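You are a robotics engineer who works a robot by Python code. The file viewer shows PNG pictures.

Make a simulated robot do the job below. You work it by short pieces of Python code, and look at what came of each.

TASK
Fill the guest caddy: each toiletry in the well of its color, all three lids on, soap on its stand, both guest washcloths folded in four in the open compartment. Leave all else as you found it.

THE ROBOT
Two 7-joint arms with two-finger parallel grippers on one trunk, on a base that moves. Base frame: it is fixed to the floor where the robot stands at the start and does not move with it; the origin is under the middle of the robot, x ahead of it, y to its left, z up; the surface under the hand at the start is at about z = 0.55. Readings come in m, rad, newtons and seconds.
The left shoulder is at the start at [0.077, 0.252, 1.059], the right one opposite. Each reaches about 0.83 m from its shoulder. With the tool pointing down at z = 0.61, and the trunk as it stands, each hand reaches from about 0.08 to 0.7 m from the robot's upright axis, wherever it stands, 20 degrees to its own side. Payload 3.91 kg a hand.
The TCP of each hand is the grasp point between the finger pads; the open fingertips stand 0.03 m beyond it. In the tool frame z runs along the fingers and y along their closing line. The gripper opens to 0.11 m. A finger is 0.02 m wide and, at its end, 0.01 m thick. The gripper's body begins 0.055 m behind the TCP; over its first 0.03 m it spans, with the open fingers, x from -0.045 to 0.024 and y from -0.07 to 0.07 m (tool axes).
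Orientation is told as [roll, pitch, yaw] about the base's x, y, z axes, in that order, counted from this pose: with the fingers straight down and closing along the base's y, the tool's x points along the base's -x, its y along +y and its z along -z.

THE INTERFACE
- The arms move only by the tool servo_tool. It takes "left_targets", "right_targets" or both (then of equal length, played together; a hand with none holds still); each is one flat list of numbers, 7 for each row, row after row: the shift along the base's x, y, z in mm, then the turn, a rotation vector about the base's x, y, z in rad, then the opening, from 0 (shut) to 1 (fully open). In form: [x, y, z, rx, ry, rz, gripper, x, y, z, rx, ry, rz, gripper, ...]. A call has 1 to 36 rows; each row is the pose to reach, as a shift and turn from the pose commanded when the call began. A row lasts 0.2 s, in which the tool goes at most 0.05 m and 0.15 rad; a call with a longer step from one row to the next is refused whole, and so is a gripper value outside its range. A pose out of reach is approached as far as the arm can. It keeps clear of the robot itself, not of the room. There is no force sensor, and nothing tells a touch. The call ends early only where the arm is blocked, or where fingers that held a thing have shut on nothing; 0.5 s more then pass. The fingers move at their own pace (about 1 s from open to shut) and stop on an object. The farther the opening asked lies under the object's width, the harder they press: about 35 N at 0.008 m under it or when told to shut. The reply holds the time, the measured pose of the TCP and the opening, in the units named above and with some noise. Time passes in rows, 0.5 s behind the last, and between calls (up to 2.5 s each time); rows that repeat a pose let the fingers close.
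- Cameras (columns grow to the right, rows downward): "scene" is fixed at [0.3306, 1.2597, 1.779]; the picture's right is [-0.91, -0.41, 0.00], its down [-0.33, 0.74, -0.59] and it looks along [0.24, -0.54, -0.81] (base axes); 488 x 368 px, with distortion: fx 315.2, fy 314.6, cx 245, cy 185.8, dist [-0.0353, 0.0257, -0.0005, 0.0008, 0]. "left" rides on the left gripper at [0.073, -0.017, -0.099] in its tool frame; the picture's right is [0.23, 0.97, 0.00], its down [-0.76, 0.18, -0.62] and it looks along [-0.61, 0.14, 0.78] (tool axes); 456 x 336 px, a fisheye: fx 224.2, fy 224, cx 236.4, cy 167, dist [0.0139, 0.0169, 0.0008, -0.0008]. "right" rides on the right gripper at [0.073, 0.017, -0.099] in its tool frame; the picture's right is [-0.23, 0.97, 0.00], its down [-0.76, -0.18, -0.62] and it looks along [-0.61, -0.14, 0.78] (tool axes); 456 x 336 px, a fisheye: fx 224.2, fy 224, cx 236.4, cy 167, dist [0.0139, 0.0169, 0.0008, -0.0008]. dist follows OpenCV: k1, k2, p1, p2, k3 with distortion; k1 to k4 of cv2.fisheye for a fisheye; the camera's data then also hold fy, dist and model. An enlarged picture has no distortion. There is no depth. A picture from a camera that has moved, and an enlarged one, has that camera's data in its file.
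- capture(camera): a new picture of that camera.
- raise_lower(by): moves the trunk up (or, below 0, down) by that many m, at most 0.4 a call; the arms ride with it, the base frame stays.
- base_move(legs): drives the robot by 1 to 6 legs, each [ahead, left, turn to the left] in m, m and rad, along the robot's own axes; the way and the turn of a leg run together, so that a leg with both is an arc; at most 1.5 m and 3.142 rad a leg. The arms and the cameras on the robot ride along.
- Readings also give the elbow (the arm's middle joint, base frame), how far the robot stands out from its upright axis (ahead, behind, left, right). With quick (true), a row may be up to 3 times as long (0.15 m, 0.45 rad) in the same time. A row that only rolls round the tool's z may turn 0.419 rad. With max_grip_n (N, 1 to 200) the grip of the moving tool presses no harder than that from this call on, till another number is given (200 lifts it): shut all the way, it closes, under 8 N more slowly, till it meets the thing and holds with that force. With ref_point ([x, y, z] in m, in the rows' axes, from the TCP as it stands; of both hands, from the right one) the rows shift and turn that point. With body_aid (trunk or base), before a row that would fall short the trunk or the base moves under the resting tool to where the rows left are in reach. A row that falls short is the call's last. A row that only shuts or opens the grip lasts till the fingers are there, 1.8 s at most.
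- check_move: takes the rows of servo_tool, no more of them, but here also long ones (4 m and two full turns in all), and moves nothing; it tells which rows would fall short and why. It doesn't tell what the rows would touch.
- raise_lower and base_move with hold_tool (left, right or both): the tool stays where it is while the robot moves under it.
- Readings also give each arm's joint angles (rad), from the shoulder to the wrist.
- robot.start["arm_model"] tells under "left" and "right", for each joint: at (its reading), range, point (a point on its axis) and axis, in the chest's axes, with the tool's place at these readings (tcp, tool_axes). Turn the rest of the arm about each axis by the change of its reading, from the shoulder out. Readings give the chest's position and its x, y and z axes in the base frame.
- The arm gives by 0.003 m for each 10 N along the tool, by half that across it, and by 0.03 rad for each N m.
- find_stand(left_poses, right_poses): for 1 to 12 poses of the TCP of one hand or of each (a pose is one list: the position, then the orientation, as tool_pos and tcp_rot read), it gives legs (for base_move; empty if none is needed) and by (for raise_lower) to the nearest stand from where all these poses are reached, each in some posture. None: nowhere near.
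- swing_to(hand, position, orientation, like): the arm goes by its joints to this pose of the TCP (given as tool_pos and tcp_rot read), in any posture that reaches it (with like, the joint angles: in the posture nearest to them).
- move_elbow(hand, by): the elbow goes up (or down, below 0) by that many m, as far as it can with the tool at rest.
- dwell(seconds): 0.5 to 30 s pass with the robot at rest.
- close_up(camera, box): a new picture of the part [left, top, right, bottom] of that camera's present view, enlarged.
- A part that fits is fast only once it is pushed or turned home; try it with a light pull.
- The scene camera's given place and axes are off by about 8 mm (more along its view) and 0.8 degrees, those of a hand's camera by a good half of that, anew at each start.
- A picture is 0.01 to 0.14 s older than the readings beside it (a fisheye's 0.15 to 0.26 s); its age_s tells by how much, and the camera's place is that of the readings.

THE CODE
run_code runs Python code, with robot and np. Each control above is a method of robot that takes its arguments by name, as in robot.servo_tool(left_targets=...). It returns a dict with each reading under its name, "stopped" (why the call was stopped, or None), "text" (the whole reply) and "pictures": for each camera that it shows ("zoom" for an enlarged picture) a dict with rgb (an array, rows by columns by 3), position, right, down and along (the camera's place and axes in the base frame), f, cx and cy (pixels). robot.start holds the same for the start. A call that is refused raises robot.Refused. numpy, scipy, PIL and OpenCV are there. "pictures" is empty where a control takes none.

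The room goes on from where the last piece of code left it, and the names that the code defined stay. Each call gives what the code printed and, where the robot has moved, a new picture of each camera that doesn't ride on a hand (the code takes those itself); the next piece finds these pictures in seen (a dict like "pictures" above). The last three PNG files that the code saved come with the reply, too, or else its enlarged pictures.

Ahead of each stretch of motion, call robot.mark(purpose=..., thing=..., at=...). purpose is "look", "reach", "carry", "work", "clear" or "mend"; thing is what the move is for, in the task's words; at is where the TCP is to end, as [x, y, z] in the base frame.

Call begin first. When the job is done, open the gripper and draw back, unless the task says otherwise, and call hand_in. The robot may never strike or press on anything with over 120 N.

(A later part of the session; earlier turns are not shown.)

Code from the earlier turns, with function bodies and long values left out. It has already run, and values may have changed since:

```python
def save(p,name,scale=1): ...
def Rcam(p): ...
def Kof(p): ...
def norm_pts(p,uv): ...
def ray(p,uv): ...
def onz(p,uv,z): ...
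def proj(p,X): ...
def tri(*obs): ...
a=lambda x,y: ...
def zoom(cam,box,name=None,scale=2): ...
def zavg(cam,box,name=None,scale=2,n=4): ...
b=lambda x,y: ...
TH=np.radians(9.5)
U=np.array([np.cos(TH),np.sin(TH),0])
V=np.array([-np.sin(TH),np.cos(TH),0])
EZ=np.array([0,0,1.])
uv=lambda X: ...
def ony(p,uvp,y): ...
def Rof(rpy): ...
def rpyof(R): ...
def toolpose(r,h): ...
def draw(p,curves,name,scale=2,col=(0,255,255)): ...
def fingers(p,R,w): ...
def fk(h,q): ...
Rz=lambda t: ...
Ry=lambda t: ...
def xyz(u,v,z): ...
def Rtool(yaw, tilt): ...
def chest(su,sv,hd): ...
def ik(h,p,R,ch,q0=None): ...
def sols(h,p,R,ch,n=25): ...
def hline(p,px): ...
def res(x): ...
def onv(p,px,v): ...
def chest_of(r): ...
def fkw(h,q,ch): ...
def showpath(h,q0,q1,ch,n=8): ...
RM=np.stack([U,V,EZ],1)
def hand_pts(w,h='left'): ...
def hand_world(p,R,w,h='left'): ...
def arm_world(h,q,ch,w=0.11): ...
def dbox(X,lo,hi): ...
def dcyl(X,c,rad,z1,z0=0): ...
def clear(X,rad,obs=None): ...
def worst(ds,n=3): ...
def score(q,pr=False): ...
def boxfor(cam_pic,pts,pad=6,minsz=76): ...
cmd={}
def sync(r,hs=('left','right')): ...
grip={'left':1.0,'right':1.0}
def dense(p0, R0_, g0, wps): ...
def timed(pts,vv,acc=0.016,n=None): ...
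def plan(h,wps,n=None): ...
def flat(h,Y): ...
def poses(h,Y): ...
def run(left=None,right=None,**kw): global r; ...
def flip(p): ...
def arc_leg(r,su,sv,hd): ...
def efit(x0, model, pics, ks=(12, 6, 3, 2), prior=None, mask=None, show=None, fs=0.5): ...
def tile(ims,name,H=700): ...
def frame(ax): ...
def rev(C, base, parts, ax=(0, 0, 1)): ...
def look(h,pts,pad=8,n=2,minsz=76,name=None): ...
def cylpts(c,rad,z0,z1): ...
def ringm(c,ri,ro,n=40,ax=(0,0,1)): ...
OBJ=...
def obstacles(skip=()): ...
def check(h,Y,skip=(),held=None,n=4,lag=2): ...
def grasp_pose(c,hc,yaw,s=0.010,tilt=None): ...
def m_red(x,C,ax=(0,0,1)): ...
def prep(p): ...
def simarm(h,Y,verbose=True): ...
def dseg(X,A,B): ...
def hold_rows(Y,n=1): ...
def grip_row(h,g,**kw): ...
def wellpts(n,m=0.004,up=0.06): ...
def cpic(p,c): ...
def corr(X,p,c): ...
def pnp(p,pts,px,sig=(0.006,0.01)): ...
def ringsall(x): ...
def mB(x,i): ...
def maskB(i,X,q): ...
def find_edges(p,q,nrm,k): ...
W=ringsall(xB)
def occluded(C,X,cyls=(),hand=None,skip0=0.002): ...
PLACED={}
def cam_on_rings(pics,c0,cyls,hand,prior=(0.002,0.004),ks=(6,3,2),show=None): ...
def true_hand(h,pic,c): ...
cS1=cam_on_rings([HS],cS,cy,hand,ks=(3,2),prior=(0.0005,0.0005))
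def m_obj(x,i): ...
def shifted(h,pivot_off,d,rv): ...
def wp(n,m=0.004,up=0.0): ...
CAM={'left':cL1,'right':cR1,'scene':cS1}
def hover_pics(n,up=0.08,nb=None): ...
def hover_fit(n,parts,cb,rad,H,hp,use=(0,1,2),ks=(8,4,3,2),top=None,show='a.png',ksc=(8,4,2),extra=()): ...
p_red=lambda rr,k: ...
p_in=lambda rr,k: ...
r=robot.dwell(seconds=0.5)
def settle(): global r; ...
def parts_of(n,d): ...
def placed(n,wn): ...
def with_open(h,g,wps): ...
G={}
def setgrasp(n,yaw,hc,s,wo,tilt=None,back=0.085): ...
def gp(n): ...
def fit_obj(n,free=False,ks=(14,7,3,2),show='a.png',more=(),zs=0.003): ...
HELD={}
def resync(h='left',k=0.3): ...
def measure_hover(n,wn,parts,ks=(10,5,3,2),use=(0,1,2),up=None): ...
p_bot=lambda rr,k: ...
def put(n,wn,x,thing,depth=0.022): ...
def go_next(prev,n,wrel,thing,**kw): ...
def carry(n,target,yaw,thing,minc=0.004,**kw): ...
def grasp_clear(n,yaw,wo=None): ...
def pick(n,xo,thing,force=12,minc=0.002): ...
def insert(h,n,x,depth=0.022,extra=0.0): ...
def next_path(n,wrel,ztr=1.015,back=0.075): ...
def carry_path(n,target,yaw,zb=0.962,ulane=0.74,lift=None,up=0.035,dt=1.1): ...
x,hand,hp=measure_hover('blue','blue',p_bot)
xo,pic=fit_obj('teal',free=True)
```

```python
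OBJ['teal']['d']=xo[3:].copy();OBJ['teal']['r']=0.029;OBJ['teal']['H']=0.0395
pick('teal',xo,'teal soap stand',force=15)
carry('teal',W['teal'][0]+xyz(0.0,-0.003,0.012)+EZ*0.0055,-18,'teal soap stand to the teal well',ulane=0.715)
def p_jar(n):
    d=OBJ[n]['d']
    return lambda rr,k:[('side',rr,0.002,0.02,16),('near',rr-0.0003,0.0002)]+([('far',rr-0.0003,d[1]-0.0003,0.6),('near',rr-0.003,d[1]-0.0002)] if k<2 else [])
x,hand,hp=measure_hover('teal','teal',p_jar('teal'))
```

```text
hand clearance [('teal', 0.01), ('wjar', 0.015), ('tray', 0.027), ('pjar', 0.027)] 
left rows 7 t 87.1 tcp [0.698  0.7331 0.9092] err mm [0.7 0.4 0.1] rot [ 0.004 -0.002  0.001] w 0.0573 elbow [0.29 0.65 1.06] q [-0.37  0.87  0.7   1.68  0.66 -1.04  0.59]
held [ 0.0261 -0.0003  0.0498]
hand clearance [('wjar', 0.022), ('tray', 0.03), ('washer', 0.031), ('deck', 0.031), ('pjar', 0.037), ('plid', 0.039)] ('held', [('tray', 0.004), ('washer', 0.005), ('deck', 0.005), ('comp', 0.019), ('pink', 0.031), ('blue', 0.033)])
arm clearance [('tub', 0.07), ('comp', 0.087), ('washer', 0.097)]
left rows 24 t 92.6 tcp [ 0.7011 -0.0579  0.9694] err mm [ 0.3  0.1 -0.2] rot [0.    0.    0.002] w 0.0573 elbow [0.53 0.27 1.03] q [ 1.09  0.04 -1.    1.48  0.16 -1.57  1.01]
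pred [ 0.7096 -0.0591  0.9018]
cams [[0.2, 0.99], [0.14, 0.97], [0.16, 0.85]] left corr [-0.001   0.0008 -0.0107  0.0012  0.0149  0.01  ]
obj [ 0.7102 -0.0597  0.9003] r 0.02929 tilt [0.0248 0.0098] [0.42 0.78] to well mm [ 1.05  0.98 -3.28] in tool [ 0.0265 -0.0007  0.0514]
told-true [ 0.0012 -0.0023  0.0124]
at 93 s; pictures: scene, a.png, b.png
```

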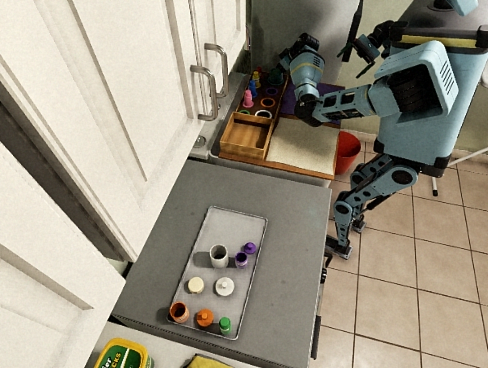

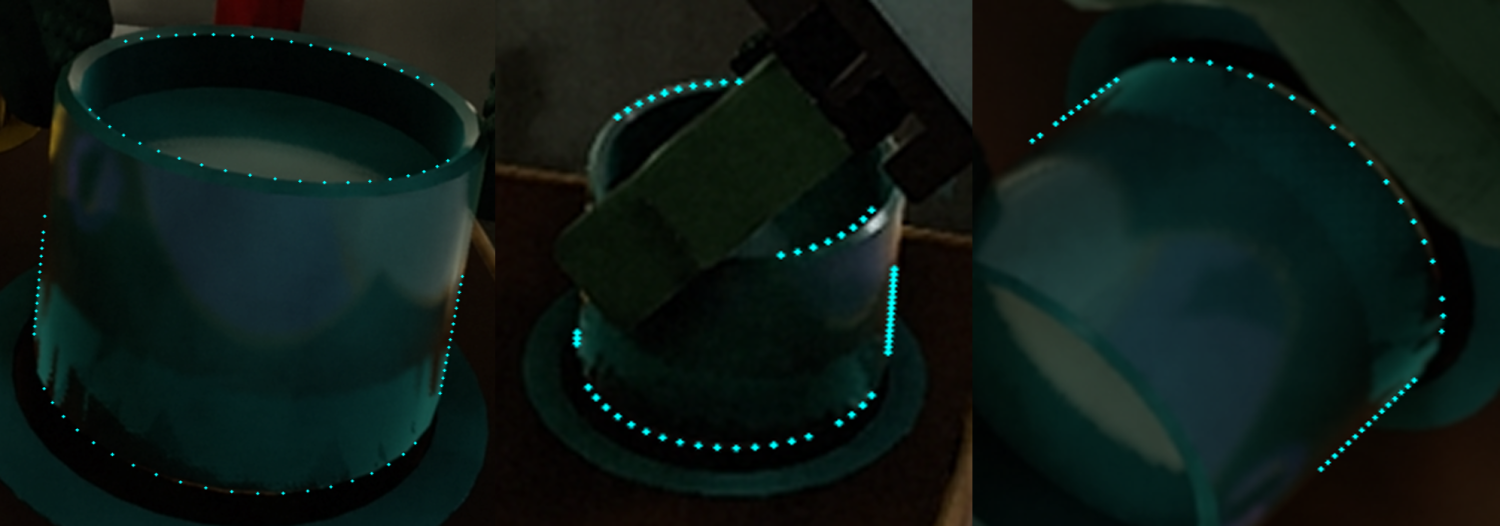

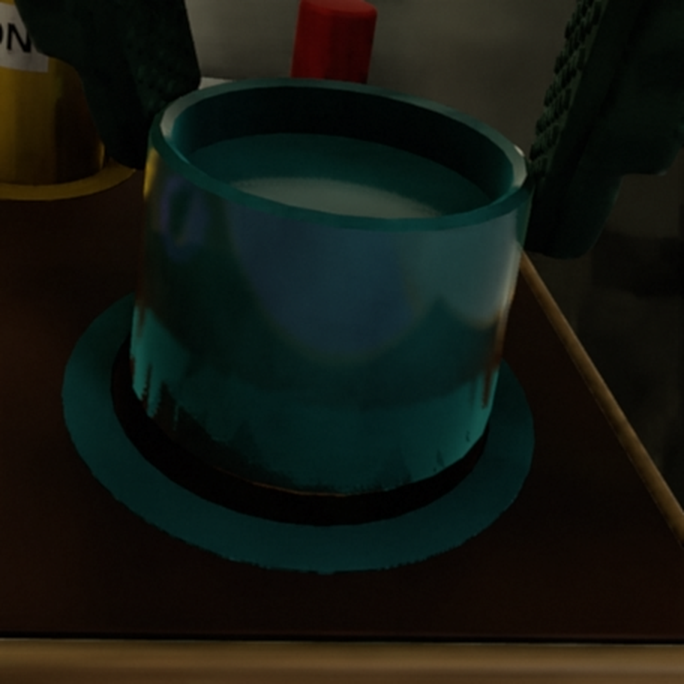

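```python
put('teal','teal',x,'teal soap stand into the teal well')
for n in('pjar','plid'): OBJ[n]['c']-=V*0.002+U*0.001
setgrasp('pjar',34,0.0445,0.015,0.056); print([grasp_clear('pjar',y) for y in (25,34,45)])
def next_path(n,wrel,ztr=1.015,back=0.075,ulane=0.735):
    p0,R0_=cmd['left']; pg,Rg=gp(n); pre=pg-Rg[:,2]*G[n]['back']; dv=-R0_[:,2]
    if uv(p0)[0]<0.74: dv=dv+EZ*1.0; dv/=np.linalg.norm(dv)
    p1=p0+dv*back; u1=uv(p1);u2=uv(pre)
    mid=xyz(ulane,max(0.32,u1[1]+0.12),ztr); y0=np.degrees(rpyof(R0_)[2]-TH); q=pre-Rg[:,2]*0.025
    wps=[dict(p=p1,v=0.03,c=0.03),dict(p=xyz(u1[0]-0.003,u1[1]+0.04,max(ztr,u1[2]+0.005)),c=0.03),dict(p=mid,R=Rtool(0.6*y0+0.4*G[n]['yaw'],G[n]['tilt']),g=G[n]['wo']/0.11,c=0.15),
         dict(p=np.r_[q[:2],max(q[2],0.985)],R=Rg,c=0.06),dict(p=pre)]
    return with_open('left',wrel/0.11,wps),pg
go_next('teal soap stand','pjar',0.074,'purple jar',ulane=0.715,back=0.06)
xo,pic=fit_obj('pjar',free=True); save(pic,'b.png',1.5)
```

```text
left rows 9 t 95.2 tcp [ 0.7018 -0.057   0.9452] err mm [0.3 0.1 0.8] rot [0.    0.002 0.002] w 0.0573 elbow [0.52 0.27 1.03] q [ 1.05  0.04 -1.01  1.45  0.14 -1.52  1.02]
z held up by mm 1.0
[[('wjar', 0.022), ('plid', 0.022), ('tray', 0.028)], [('wjar', 0.017), ('plid', 0.027), ('tray', 0.028)], [('wjar', 0.011), ('tray', 0.028), ('washer', 0.029)]]
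hand clearance [('deck', 0.006), ('teal', 0.007), ('tub', 0.038), ('yellow', 0.04), ('comp', 0.041)] 
arm clearance [('tub', 0.074), ('comp', 0.086), ('washer', 0.101)]
left rows 1 t 95.8 tcp [ 0.7017 -0.0571  0.9439] err mm [ 0.2 -0.  -0.5] rot [0.    0.    0.001] w 0.0743 elbow [0.52 0.27 1.02] q [ 1.05  0.04 -1.01  1.45  0.13 -1.52  1.02]
left rows 24 t 101.5 tcp [0.5931 0.7834 0.9777] err mm [0.3 0.3 0.4] rot [-0.003  0.001  0.003] w 0.0573 elbow [0.2  0.65 1.08] q [-0.66  0.71  1.13  1.9   0.8  -1.18  0.5 ]
pjar [0.642  0.8179 0.8535] moved mm [-2.1  0.8 -0.5] dims [0.0181 0.0492 0.0147] [0.31 0.73]
at 102 s; pictures: scene, c.png, a.png, b.png
```

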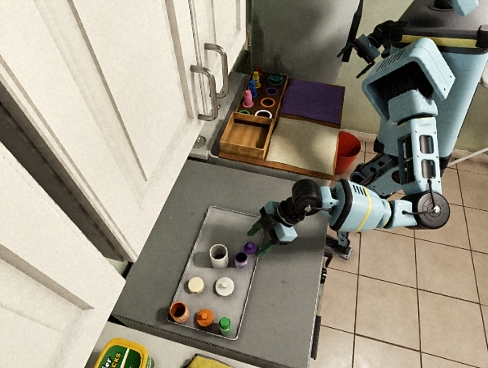

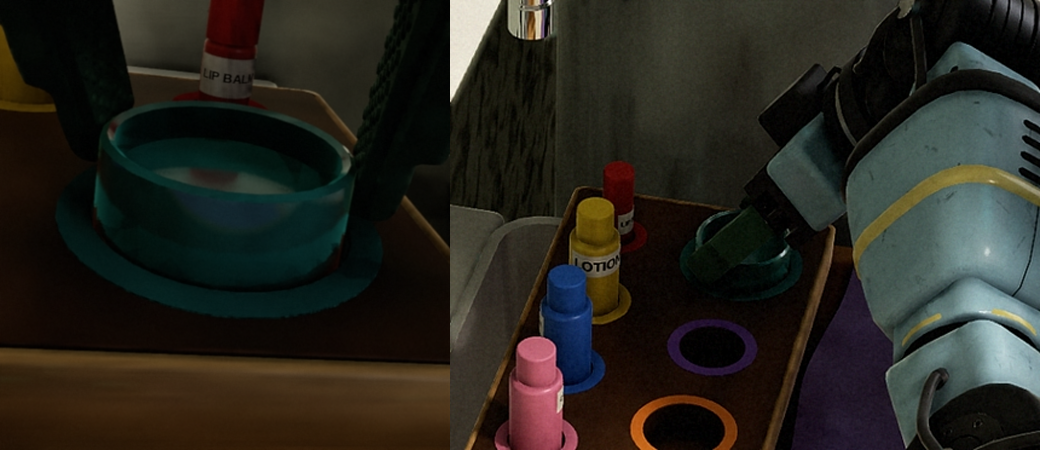

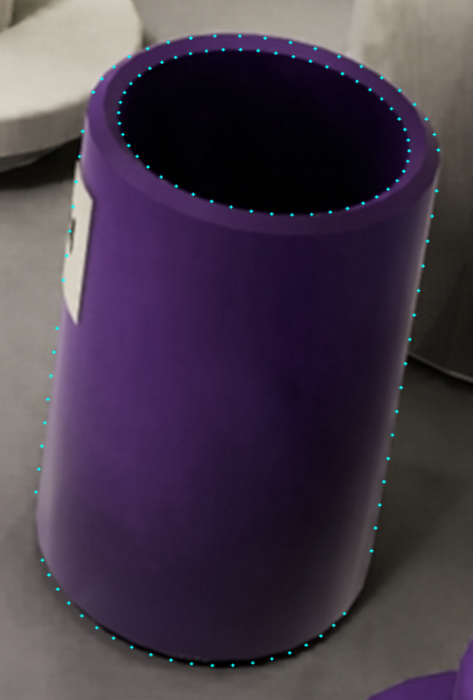

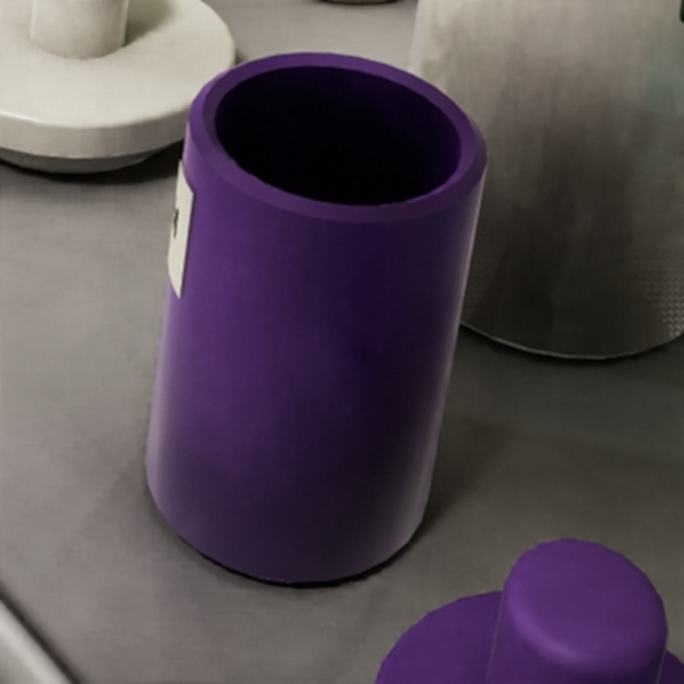

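```python
OBJ['pjar']['d']=np.array([0.018,0.0487,0.015]);OBJ['pjar']['r']=0.018;OBJ['pjar']['H']=0.0487
pick('pjar',xo,'purple jar',force=12)
carry('pjar',W['purple'][0]+xyz(0.0005,-0.003,0.012)+EZ*0.0055,-15,'purple jar to the purple well',ulane=0.715)
x,hand,hp=measure_hover('pjar','purple',p_jar('pjar'))
```

```text
hand clearance [('pjar', 0.01), ('wjar', 0.018), ('plid', 0.025), ('tray', 0.027)] 
left rows 7 t 105.7 tcp [0.634  0.8132 0.9096] err mm [-0.1  0.  -0.2] rot [-0.     0.     0.002] w 0.0354 elbow [0.24 0.65 1.06] q [-0.52  0.79  0.92  1.61  0.75 -0.99  0.45]
held [ 0.0272 -0.0003  0.0499]
hand clearance [('wjar', 0.019), ('plid', 0.029), ('tray', 0.031), ('washer', 0.032), ('deck', 0.032), ('teal', 0.033)] ('held', [('tray', 0.004), ('washer', 0.005), ('deck', 0.005), ('plid', 0.018), ('comp', 0.018), ('wjar', 0.026)])
arm clearance [('tub', 0.068), ('comp', 0.086), ('washer', 0.1)]
left rows 24 t 111.7 tcp [0.7026 0.0272 0.9703] err mm [ 0.1  0.1 -0.1] rot [0.    0.001 0.002] w 0.0352 elbow [0.52 0.34 1.01] q [ 0.97  0.23 -0.92  1.76  0.16 -1.66  1.  ]
pred [0.7098 0.0274 0.9027]
cams [[0.25, 0.95], [0.19, 0.96], [0.25, 0.91]] left corr [-0.0016  0.0005 -0.0094  0.0012  0.0157  0.0073]
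obj [0.7111 0.0261 0.9014] r 0.01817 tilt [0.0434 0.0195] [0.34 0.79] to well mm [ 0.84  1.03 -4.43] in tool [ 0.0268 -0.0013  0.0519]
told-true [ 0.0019 -0.0017  0.0113]
at 112 s; pictures: scene, a.png, b.png
```

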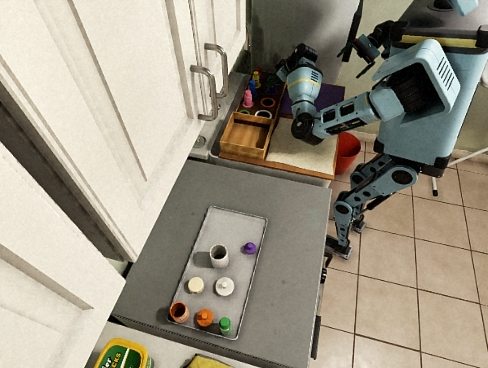

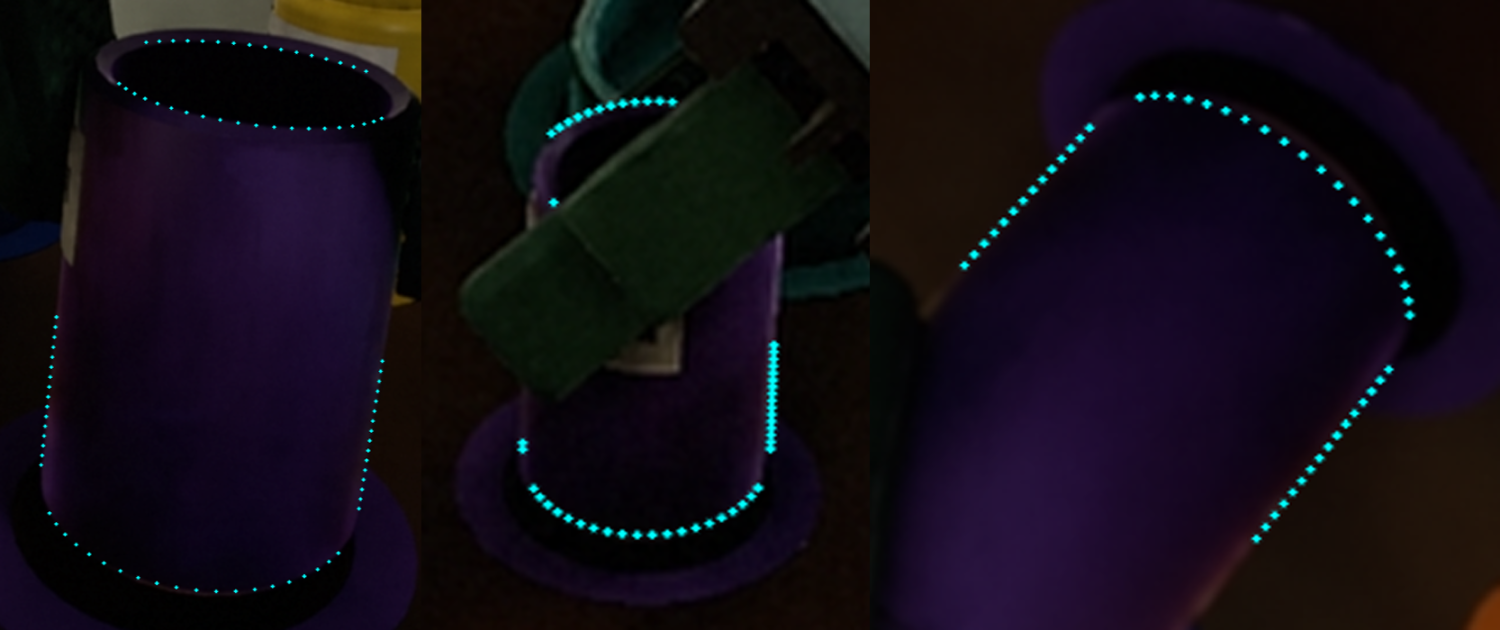

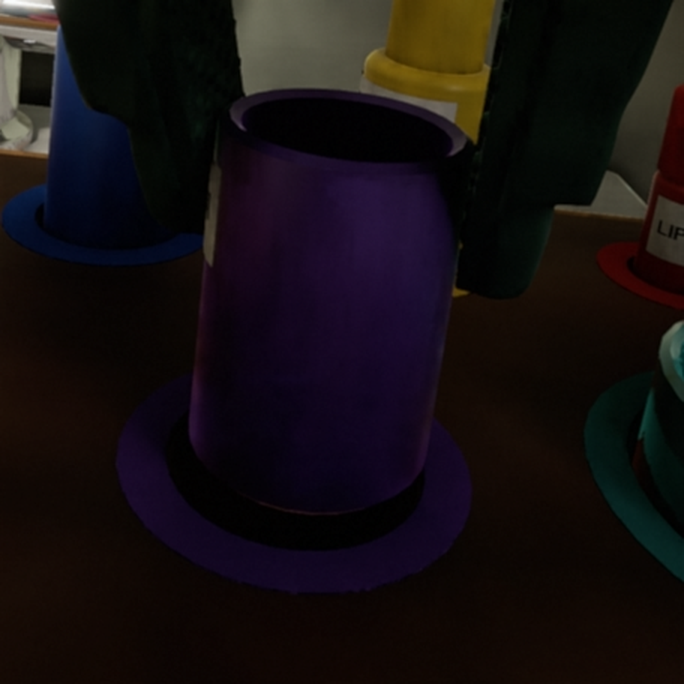

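```python
def p_jar(n):
    d=OBJ[n]['d']
    return lambda rr,k:[('side',rr,0.002,0.02,16),('near',rr-0.0003,0.0002)]+([('far',rr-0.003,d[1]-0.0002,0.6),('near',rr-0.003,d[1]-0.0002)] if k<1 else [])
x,hand=hover_fit('purple',p_jar('pjar'),x[:3],0.018,0.0487,hp,ks=(6,3,2),ksc=(2,),show='a.png')
put('pjar','purple',x,'purple jar into the purple well')
```

```text
cams [[0.25, 0.95], [0.19, 0.97], [0.25, 0.92]] left corr [-0.0016  0.0005 -0.0094  0.0012  0.0158  0.0074]
obj [0.7118 0.0259 0.9018] r 0.01817 tilt [-0.0316  0.0179] [0.41 0.77] to well mm [ 0.14  1.16 -4.78] in tool [ 0.026  -0.0012  0.0521]
left rows 9 t 114.2 tcp [0.7029 0.0288 0.9457] err mm [-0.1  0.8  2.1] rot [-0.002 -0.001  0.001] w 0.0352 elbow [0.52 0.35 1.  ] q [ 0.93  0.23 -0.93  1.73  0.13 -1.6   1.  ]
z held up by mm 2.4
at 114 s; pictures: scene, a.png, c.png
```

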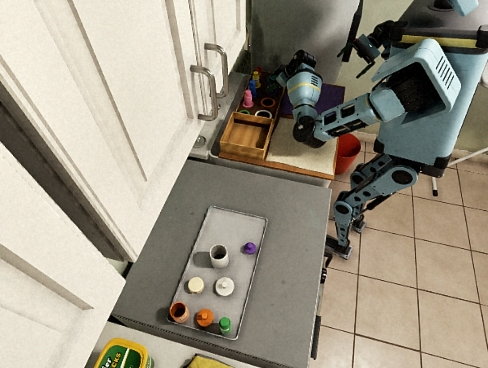

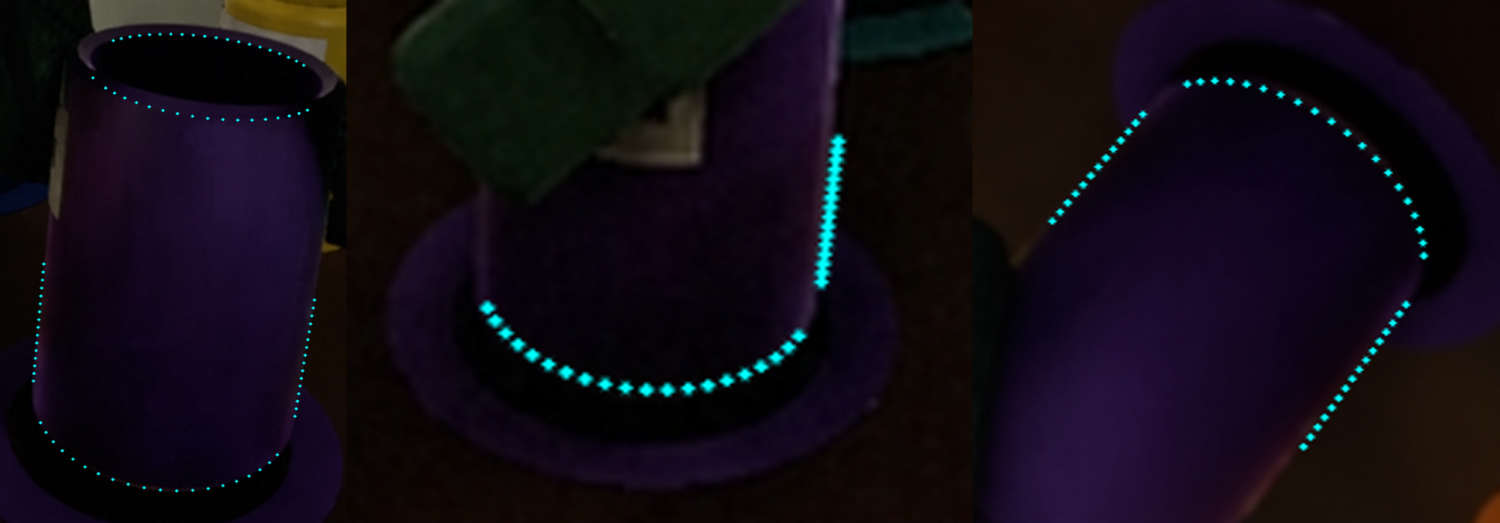

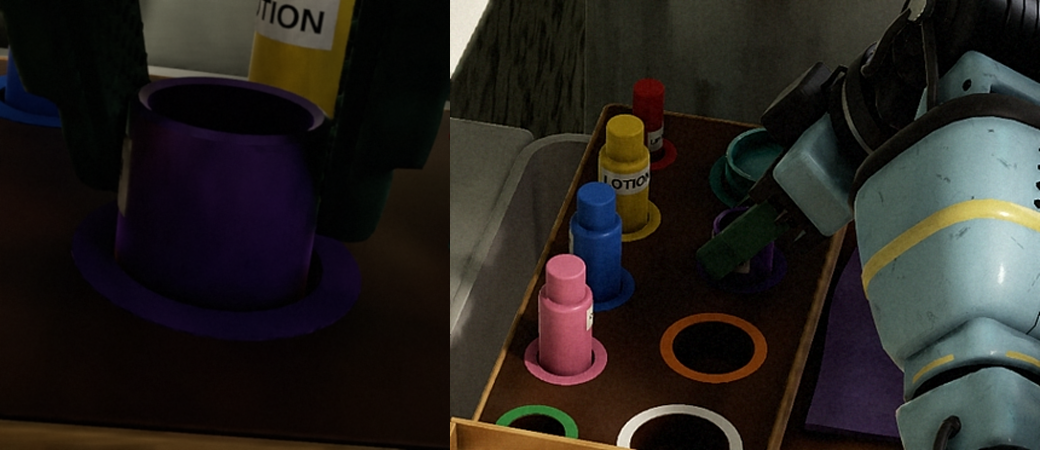

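```python
def p_jar(n): return lambda rr,k:[('side',rr,0.002,0.024 if k!=1 else OBJ[n]['H']-0.003,16 if k!=1 else 30),('near',rr-0.0003,0.0002)]
bx,by,bh=r['robot x, y, heading']; cur=uv(np.array([bx,by,0])); print(cur,np.degrees(bh-TH))
SB=(0.188,0.25,np.degrees(bh-TH)); shift=xyz(SB[0]-cur[0],SB[1]-cur[1],0)
chB=chest(*SB)
for n in('green','olid','ojar','wlid','soap'): OBJ[n]['c']-=V*0.002+U*0.001
setgrasp('green',52,0.067,0.018,0.052)
for nm,p,R in [('green',*gp('green')),('ojar',*grasp_pose(OBJ['ojar']['c'],0.0445,48,0.015)),('soapwell',xyz(0.70,-0.052,0.95),Rtool(-38,38)),('plidwell',xyz(0.70,0.03,0.96),Rtool(-25,38))]:
    q,e,pts=ik('left',p,R,chB,r['left_joint angles'] if 'well' in nm else [0,1,0.6,1.2,0.6,-1,0.5]); print(nm,round(e,4),q.round(2),uv(pts[3]).round(2))
OBJ['green']['c']-=shift
Y,pg=next_path('green',0.05,ulane=0.715,back=0.065); OBJ['green']['c']+=shift
w_=check('left',Y,n=5); simarm('left',Y,False); assert w_[0][1]>0.003
pe,Re,we=poses('left',Y)[-1]; w2=worst([clear(*hand_world(pe+shift*t,Re,we),obstacles()) for t in np.linspace(0,1,6)]); print(w2); assert w2[0][1]>0.02
print(worst([clear(*arm_world('right',r['right_joint angles'],chB))]))
robot.mark(purpose='clear',thing='purple jar',at=Y[4,:3].tolist()); run(left=Y[:1])
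robot.mark(purpose='reach',thing='green bottle',at=gp('green')[0].tolist()); run(left=Y[1:])
r=robot.base_move(legs=[arc_leg(r,*SB)]); print(r['stopped'],uv(np.r_[r['robot x, y, heading'][:2],0]),r['robot x, y, heading']); settle(); sync(r)
xo,pic=fit_obj('green'); Rr2=robot.capture(camera='right')['pictures']['right']; save(Rr2,'b.png',1.5)
```

```text
[0.1761 0.1422 0.    ] -19.755944532841735
green 0.0 [-0.31  0.8   1.04  1.41  0.57 -1.16  0.49] [0.29 0.75 1.05]
ojar 0.0 [ 0.27  1.05  0.46  0.82  0.6  -0.93  0.42] [0.43 0.75 1.09]
soapwell 0.0 [ 1.14 -0.17 -1.    1.12  0.27 -1.26  0.7 ] [0.52 0.31 1.06]
plidwell 0.0 [ 1.05  0.   -0.99  1.46  0.18 -1.51  0.9 ] [0.53 0.37 1.03]
hand clearance [('deck', 0.005), ('pjar', 0.006), ('teal', 0.021), ('tub', 0.037), ('blue', 0.042)] 
arm clearance [('tub', 0.059), ('comp', 0.076), ('washer', 0.094)]
[('green', 0.054), ('wjar', 0.084), ('wlid', 0.098)]
[('tub', 0.081), ('heater', 0.138), ('ctrl', 0.161)]
left rows 1 t 114.8 tcp [0.7029 0.029  0.9433] err mm [-0.1  1.  -0.3] rot [-0.    -0.002  0.002] w 0.0504 elbow [0.52 0.35 1.  ] q [ 0.93  0.24 -0.93  1.73  0.13 -1.6   1.01]
left rows 24 t 120.2 tcp [0.5848 0.8528 1.0026] err mm [0.3 1.1 0.4] rot [-0.     0.005 -0.002] w 0.0504 elbow [0.24 0.65 1.06] q [-0.49  0.76  1.2   1.73  0.63 -1.37  0.59]
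None [0.1868 0.2495 0.    ] [0.1431, 0.2769, -0.178]
green [0.6334 1.0081 0.8527] moved mm [-2.5 -1.1 -1.3] dims [0.0149 0.0853 0.0104] [0.3  0.78]
at 123 s; pictures: scene, a.png, b.png
```

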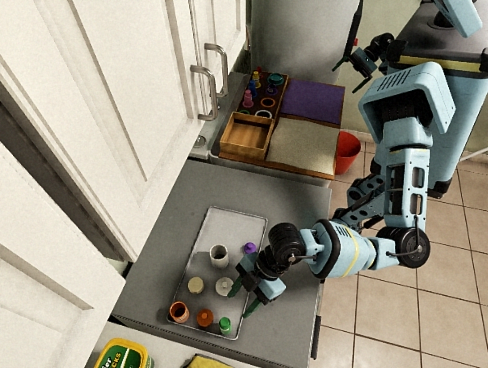

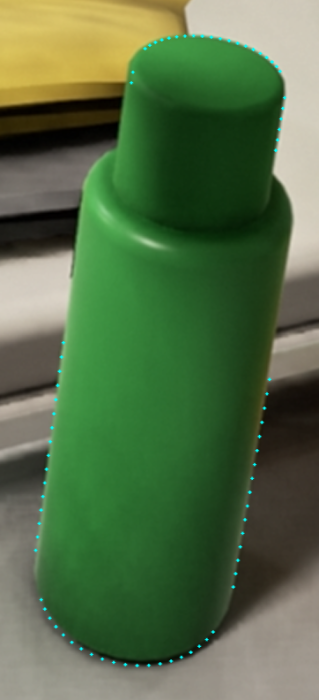

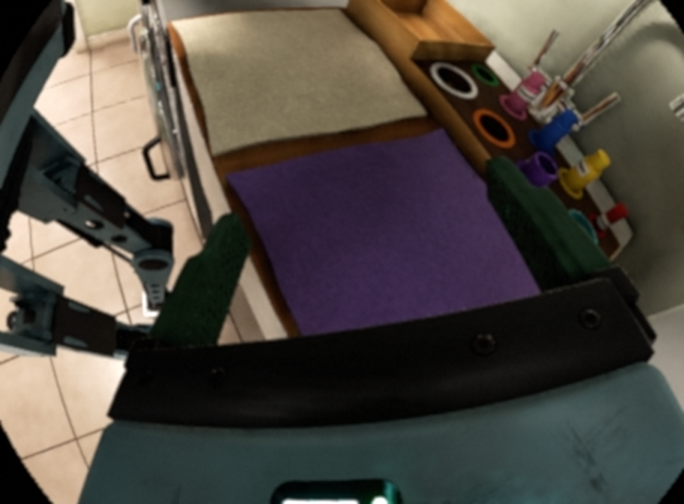

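```python
HR=look('right',sum([wp(k,0) for k in ('green','white','orange','pink')],[]),pad=2,n=3)
CAM['right']=cam_on_rings([HR],CAM['right'],list(PLACED.values()),None,ks=(10,6,3,2),prior=(0.003,0.006),show='c.png'); print(CAM['right'],efit.last[2:])
def carry_path(n,target,yaw,zb=0.962,ulane=0.74,lift=None,up=0.035,dt=1.1,dv=0.012,c2=0.035,vl=0.12):
    pc,Rc=cmd['left']; Rh=Rtool(yaw,G[n]['tilt']+dt); ph=target-Rh@HELD[n]; hb=-(Rh@HELD[n])[2]; u1=uv(pc);u2=uv(ph)
    ztr=zb+hb; y0=G[n]['yaw']
    wps=[dict(p=np.r_[pc[:2],pc[2]+0.015],v=0.022,c=0.0),dict(p=np.r_[pc[:2],lift or ztr],v=0.04,c=0.035),dict(p=xyz(ulane,max(0.36,u2[1]+vl),ztr),R=Rtool(0.15*y0+0.85*yaw,G[n]['tilt']),c=0.12),
      dict(p=xyz(min(ulane,u2[0]),u2[1]+dv,u2[2]+up),R=Rh,c=c2),dict(p=ph+EZ*0.008,c=0.008),dict(p=ph,v=0.015)]
    return plan('left',wps),ph
pick('green',xo,'green bottle')
carry('green',W['green'][0]+xyz(0.001,-0.004,0.011)+EZ*0.006,-5,'green bottle to the green well',ulane=0.775,up=0.048,dv=-0.002,c2=0.025)
x,hand,hp=measure_hover('green','green',p_bot)
```

```text
[-0.0031 -0.0011  0.0014 -0.004  -0.0099 -0.    ] (0.25729724906891593, 0.9305912596401028)
hand clearance [('green', 0.011), ('olid', 0.04), ('tray', 0.052), ('washer', 0.053)] 
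left rows 7 t 126.2 tcp [0.6262 0.9994 0.9336] err mm [ 0.1 -0.2 -0.3] rot [ 0.001 -0.002 -0.002] w 0.029 elbow [0.28 0.76 1.06] q [-0.36  0.82  1.02  1.41  0.6  -1.13  0.53]
held [ 0.0411 -0.0003  0.0706]
hand clearance [('pink', 0.026), ('comp', 0.027), ('olid', 0.048), ('tray', 0.055), ('washer', 0.056), ('deck', 0.057)] ('held', [('tray', 0.004), ('washer', 0.005), ('deck', 0.005), ('comp', 0.014), ('olid', 0.029), ('pink', 0.036)])
arm clearance [('comp', 0.077), ('tub', 0.095), ('cab', 0.106)]
left rows 25 t 132.0 tcp [0.783  0.2002 0.9951] err mm [ 0.3 -0.1  0.4] rot [-0.002  0.001  0.   ] w 0.029 elbow [0.56 0.48 1.04] q [ 1.07  0.36 -0.87  1.7   0.27 -1.66  1.06]
pred [0.7924 0.2039 0.9036]
cams [[0.39, 0.74], [0.46, 0.8], [0.27, 0.95]] left corr [-0.0021  0.0028 -0.009   0.0033  0.0123  0.0107]
obj [0.7965 0.2027 0.9001] r 0.01528 tilt [0.007  0.0046] [0.19 0.91] to well mm [-2.28  0.27 -3.06] in tool [ 0.04   -0.0012  0.0761]
told-true [ 0.0021 -0.0046  0.0103]
at 132 s; pictures: scene, c.png, a.png, b.png
```

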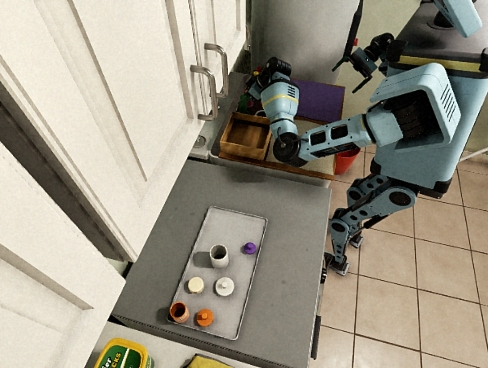

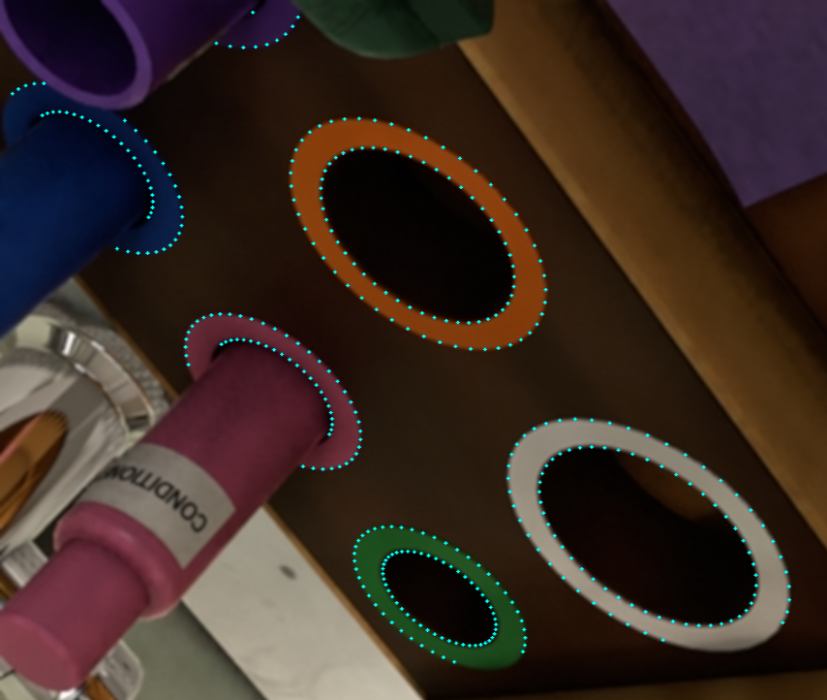

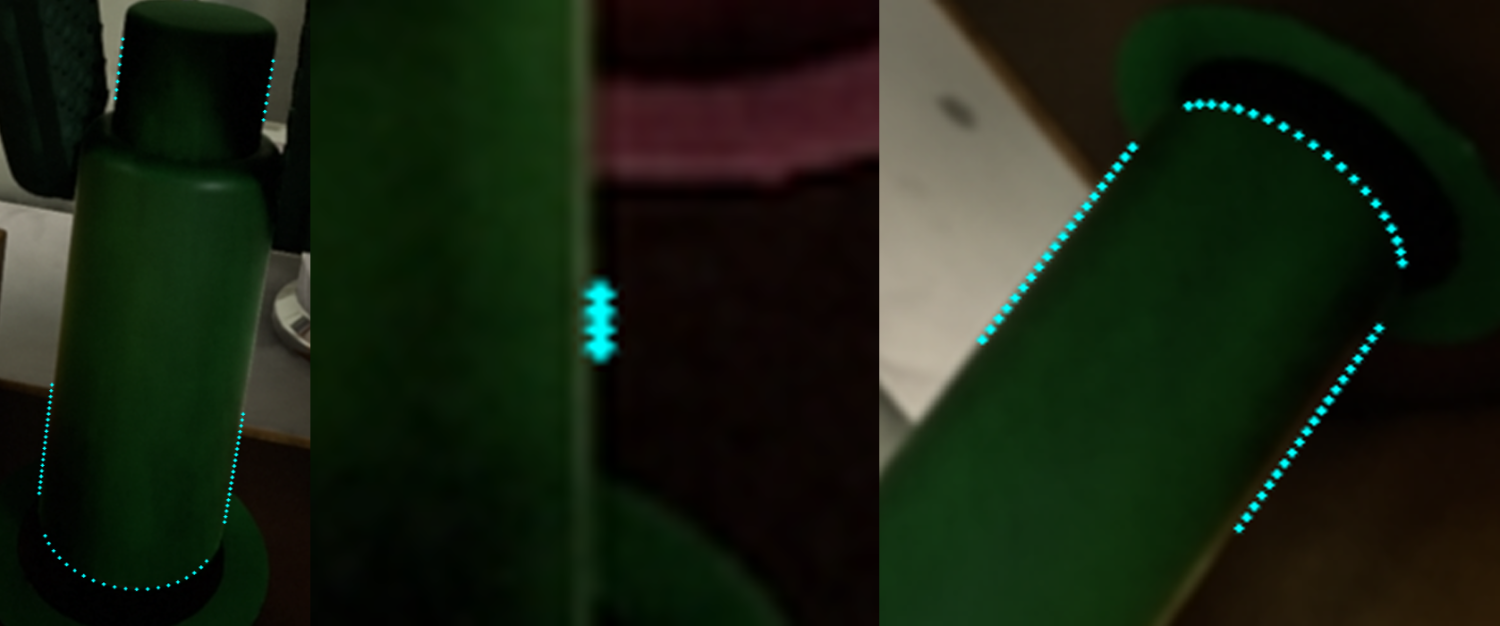

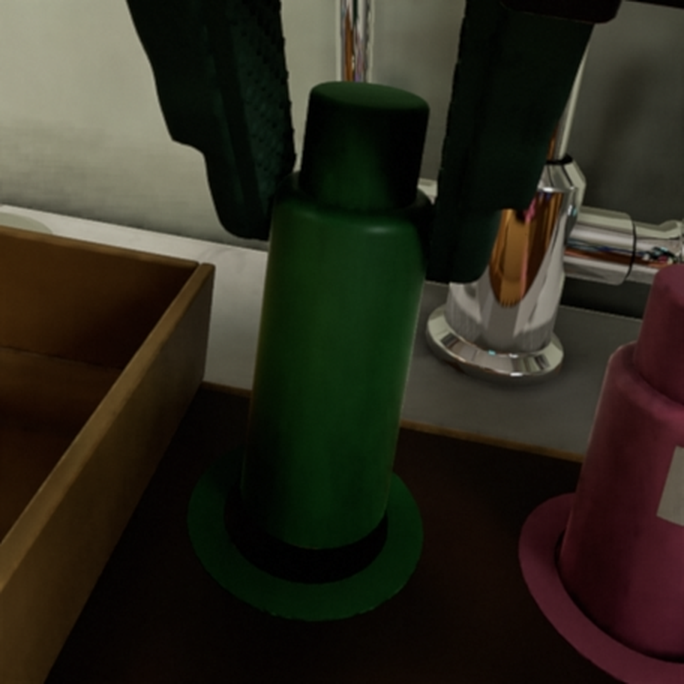

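```python
HL,HW,HS,HR=hp
print(CAM['scene']-cS1)
CAM['scene']=cS1.copy()
cs=sum([ringm(*W[n]) for n in ('green','white','pink','orange')],[])
draw(cpic(HW,CAM['left']),cs,'b.png')
pics=[cpic(HL,CAM['left']),cpic(HS,CAM['scene']),cpic(HR,CAM['right'])]
def m(x,i): return rev(pics[i]['position'],x[:3],p_bot(x[3],i) if i!=1 else [('side',x[3],0.014,0.04,24)],(x[4],x[5],1))
xg=efit(np.r_[x[:3],0.01505,0,0],m,pics,ks=(4,3,2),prior=[0.01,0.01,0.01,0.0001,0.015,0.015],show='a.png'); print(uv(xg[:3]),xg[3:],efit.last[2:],(W['green'][0]-xg[:3])@RM*1000)
draw(pics[1],cs+m(xg,1),'c.png')
```

```text
[-0.0001  0.0002  0.0001 -0.0001 -0.0005 -0.0001]
[0.7966 0.2027 0.9   ] [0.0153 0.0071 0.0046] (0.19285404648943072, 0.9293478260869565) [-2.371   0.2582 -3.0256]
at 132 s; pictures: b.png, a.png, c.png
```

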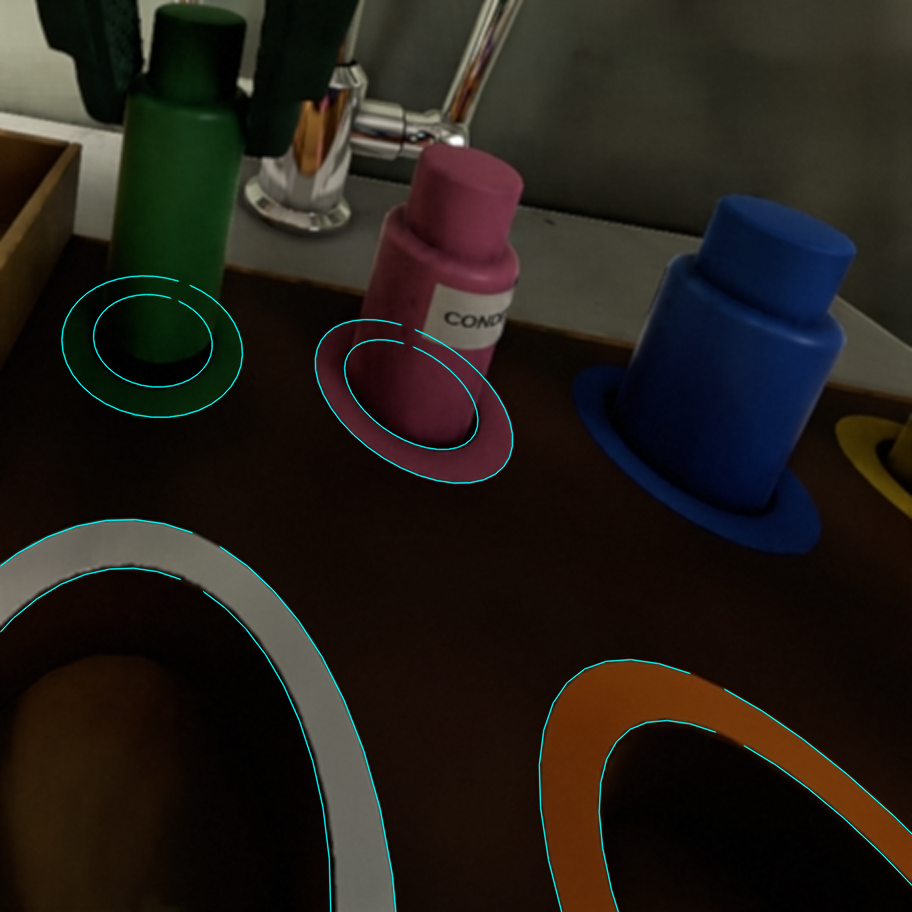

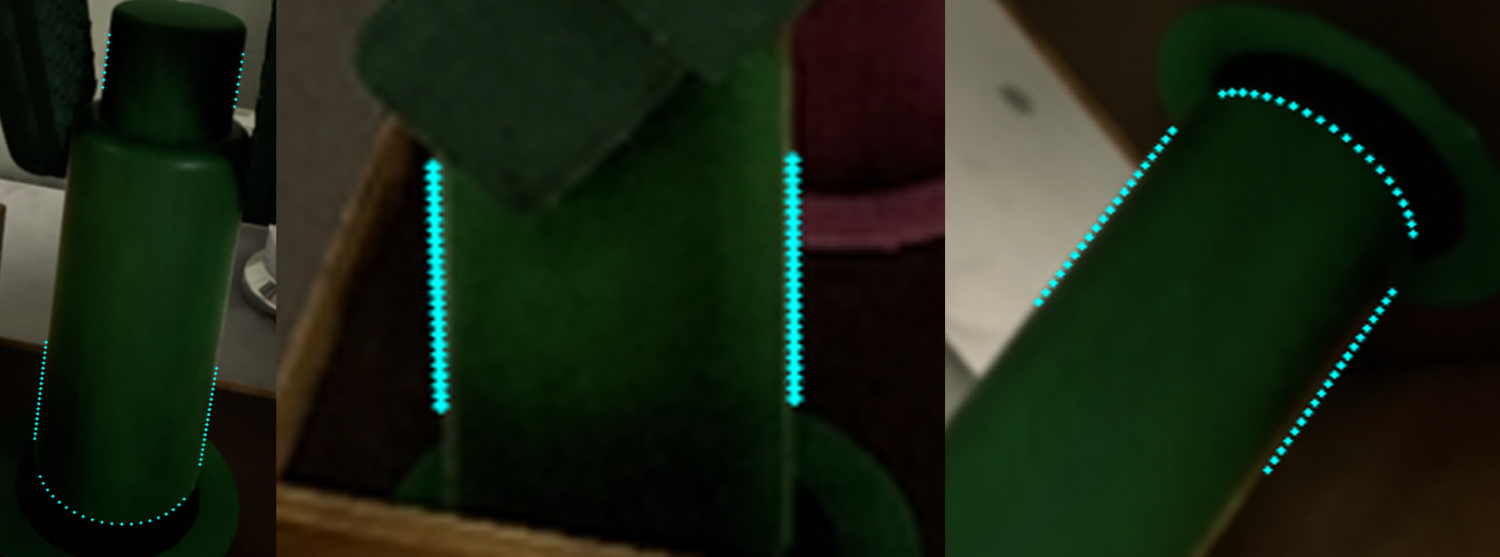

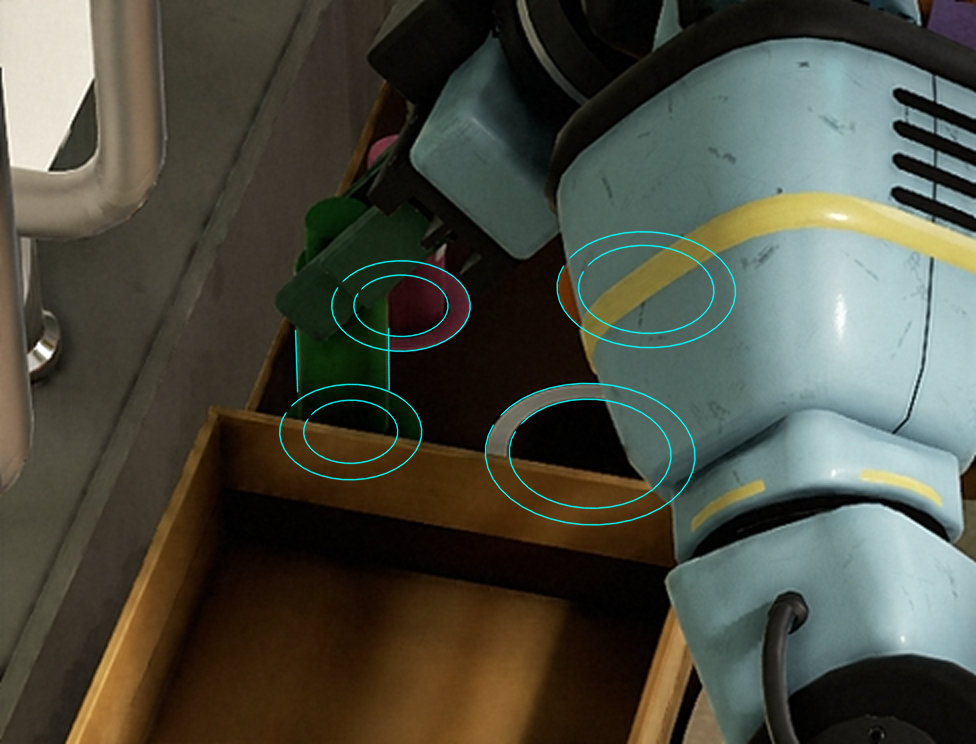

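```python
xg[:3]-=U*0.0002
put('green','green',xg,'green bottle into the green well')
setgrasp('ojar',45,0.0455,0.015,0.064); print([grasp_clear('ojar',y) for y in (35,45,55)])
Y,pg=next_path('ojar',0.038); print(check('left',Y,n=5))
```

```text
left rows 9 t 134.4 tcp [0.7809 0.2003 0.9709] err mm [ 0.4 -0.3  1.2] rot [-0.003  0.001  0.001] w 0.029 elbow [0.56 0.49 1.04] q [ 1.04  0.37 -0.9   1.68  0.25 -1.61  1.08]
z held up by mm 1.0
[[('tray', 0.029), ('washer', 0.03), ('soap', 0.039)], [('tray', 0.029), ('washer', 0.03), ('olid', 0.035)], [('wjar', 0.027), ('tray', 0.029), ('olid', 0.03)]]
hand clearance [('comp', 0.003), ('green', 0.003), ('pink', 0.018), ('deck', 0.031), ('wjar', 0.051)] 
[('comp', 0.003), ('green', 0.003), ('pink', 0.018), ('deck', 0.031), ('wjar', 0.051)]
at 134 s; pictures: scene, c.png
```

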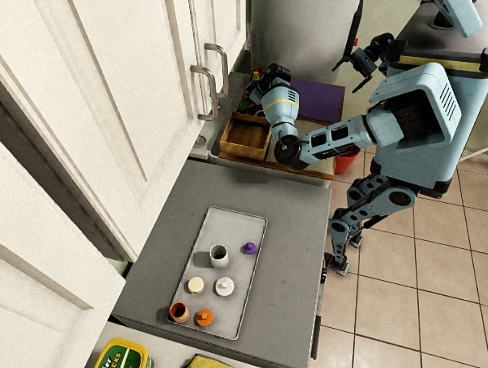

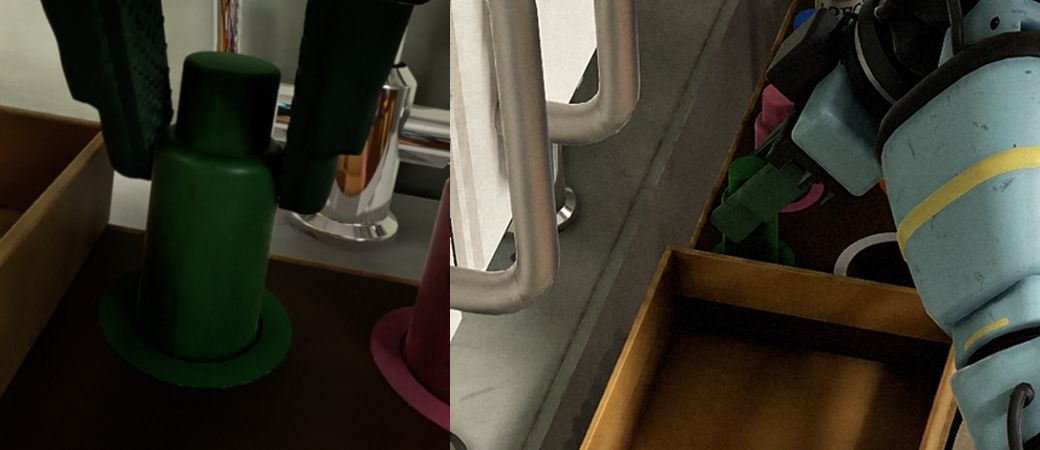

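```python
go_next('green bottle','ojar',0.039,'orange jar',ztr=1.02,back=0.06)
xo,pic=fit_obj('ojar',free=True); save(pic,'b.png',1.5)
```

```text
hand clearance [('comp', 0.002), ('green', 0.004), ('pink', 0.018), ('deck', 0.031), ('wjar', 0.052)] 
arm clearance [('comp', 0.067), ('tub', 0.099), ('deck', 0.111)]
left rows 1 t 135.0 tcp [0.7805 0.2002 0.9695] err mm [-0.  -0.3 -0.2] rot [-0.002  0.     0.002] w 0.0389 elbow [0.56 0.49 1.04] q [ 1.04  0.37 -0.91  1.68  0.25 -1.6   1.09]
left rows 22 t 140.6 tcp [0.725  0.9631 0.9776] err mm [-0.2 -1.1 -0.7] rot [-0.004  0.001 -0.004] w 0.0637 elbow [0.35 0.79 1.12] q [-0.35  1.12  0.8   1.31  0.78 -1.08  0.64]
ojar [0.7673 1.0052 0.8526] moved mm [-1.8 -2.3 -1.4] dims [0.0219 0.0514 0.0185] [0.39 0.74]
at 141 s; pictures: scene, a.png, b.png
```

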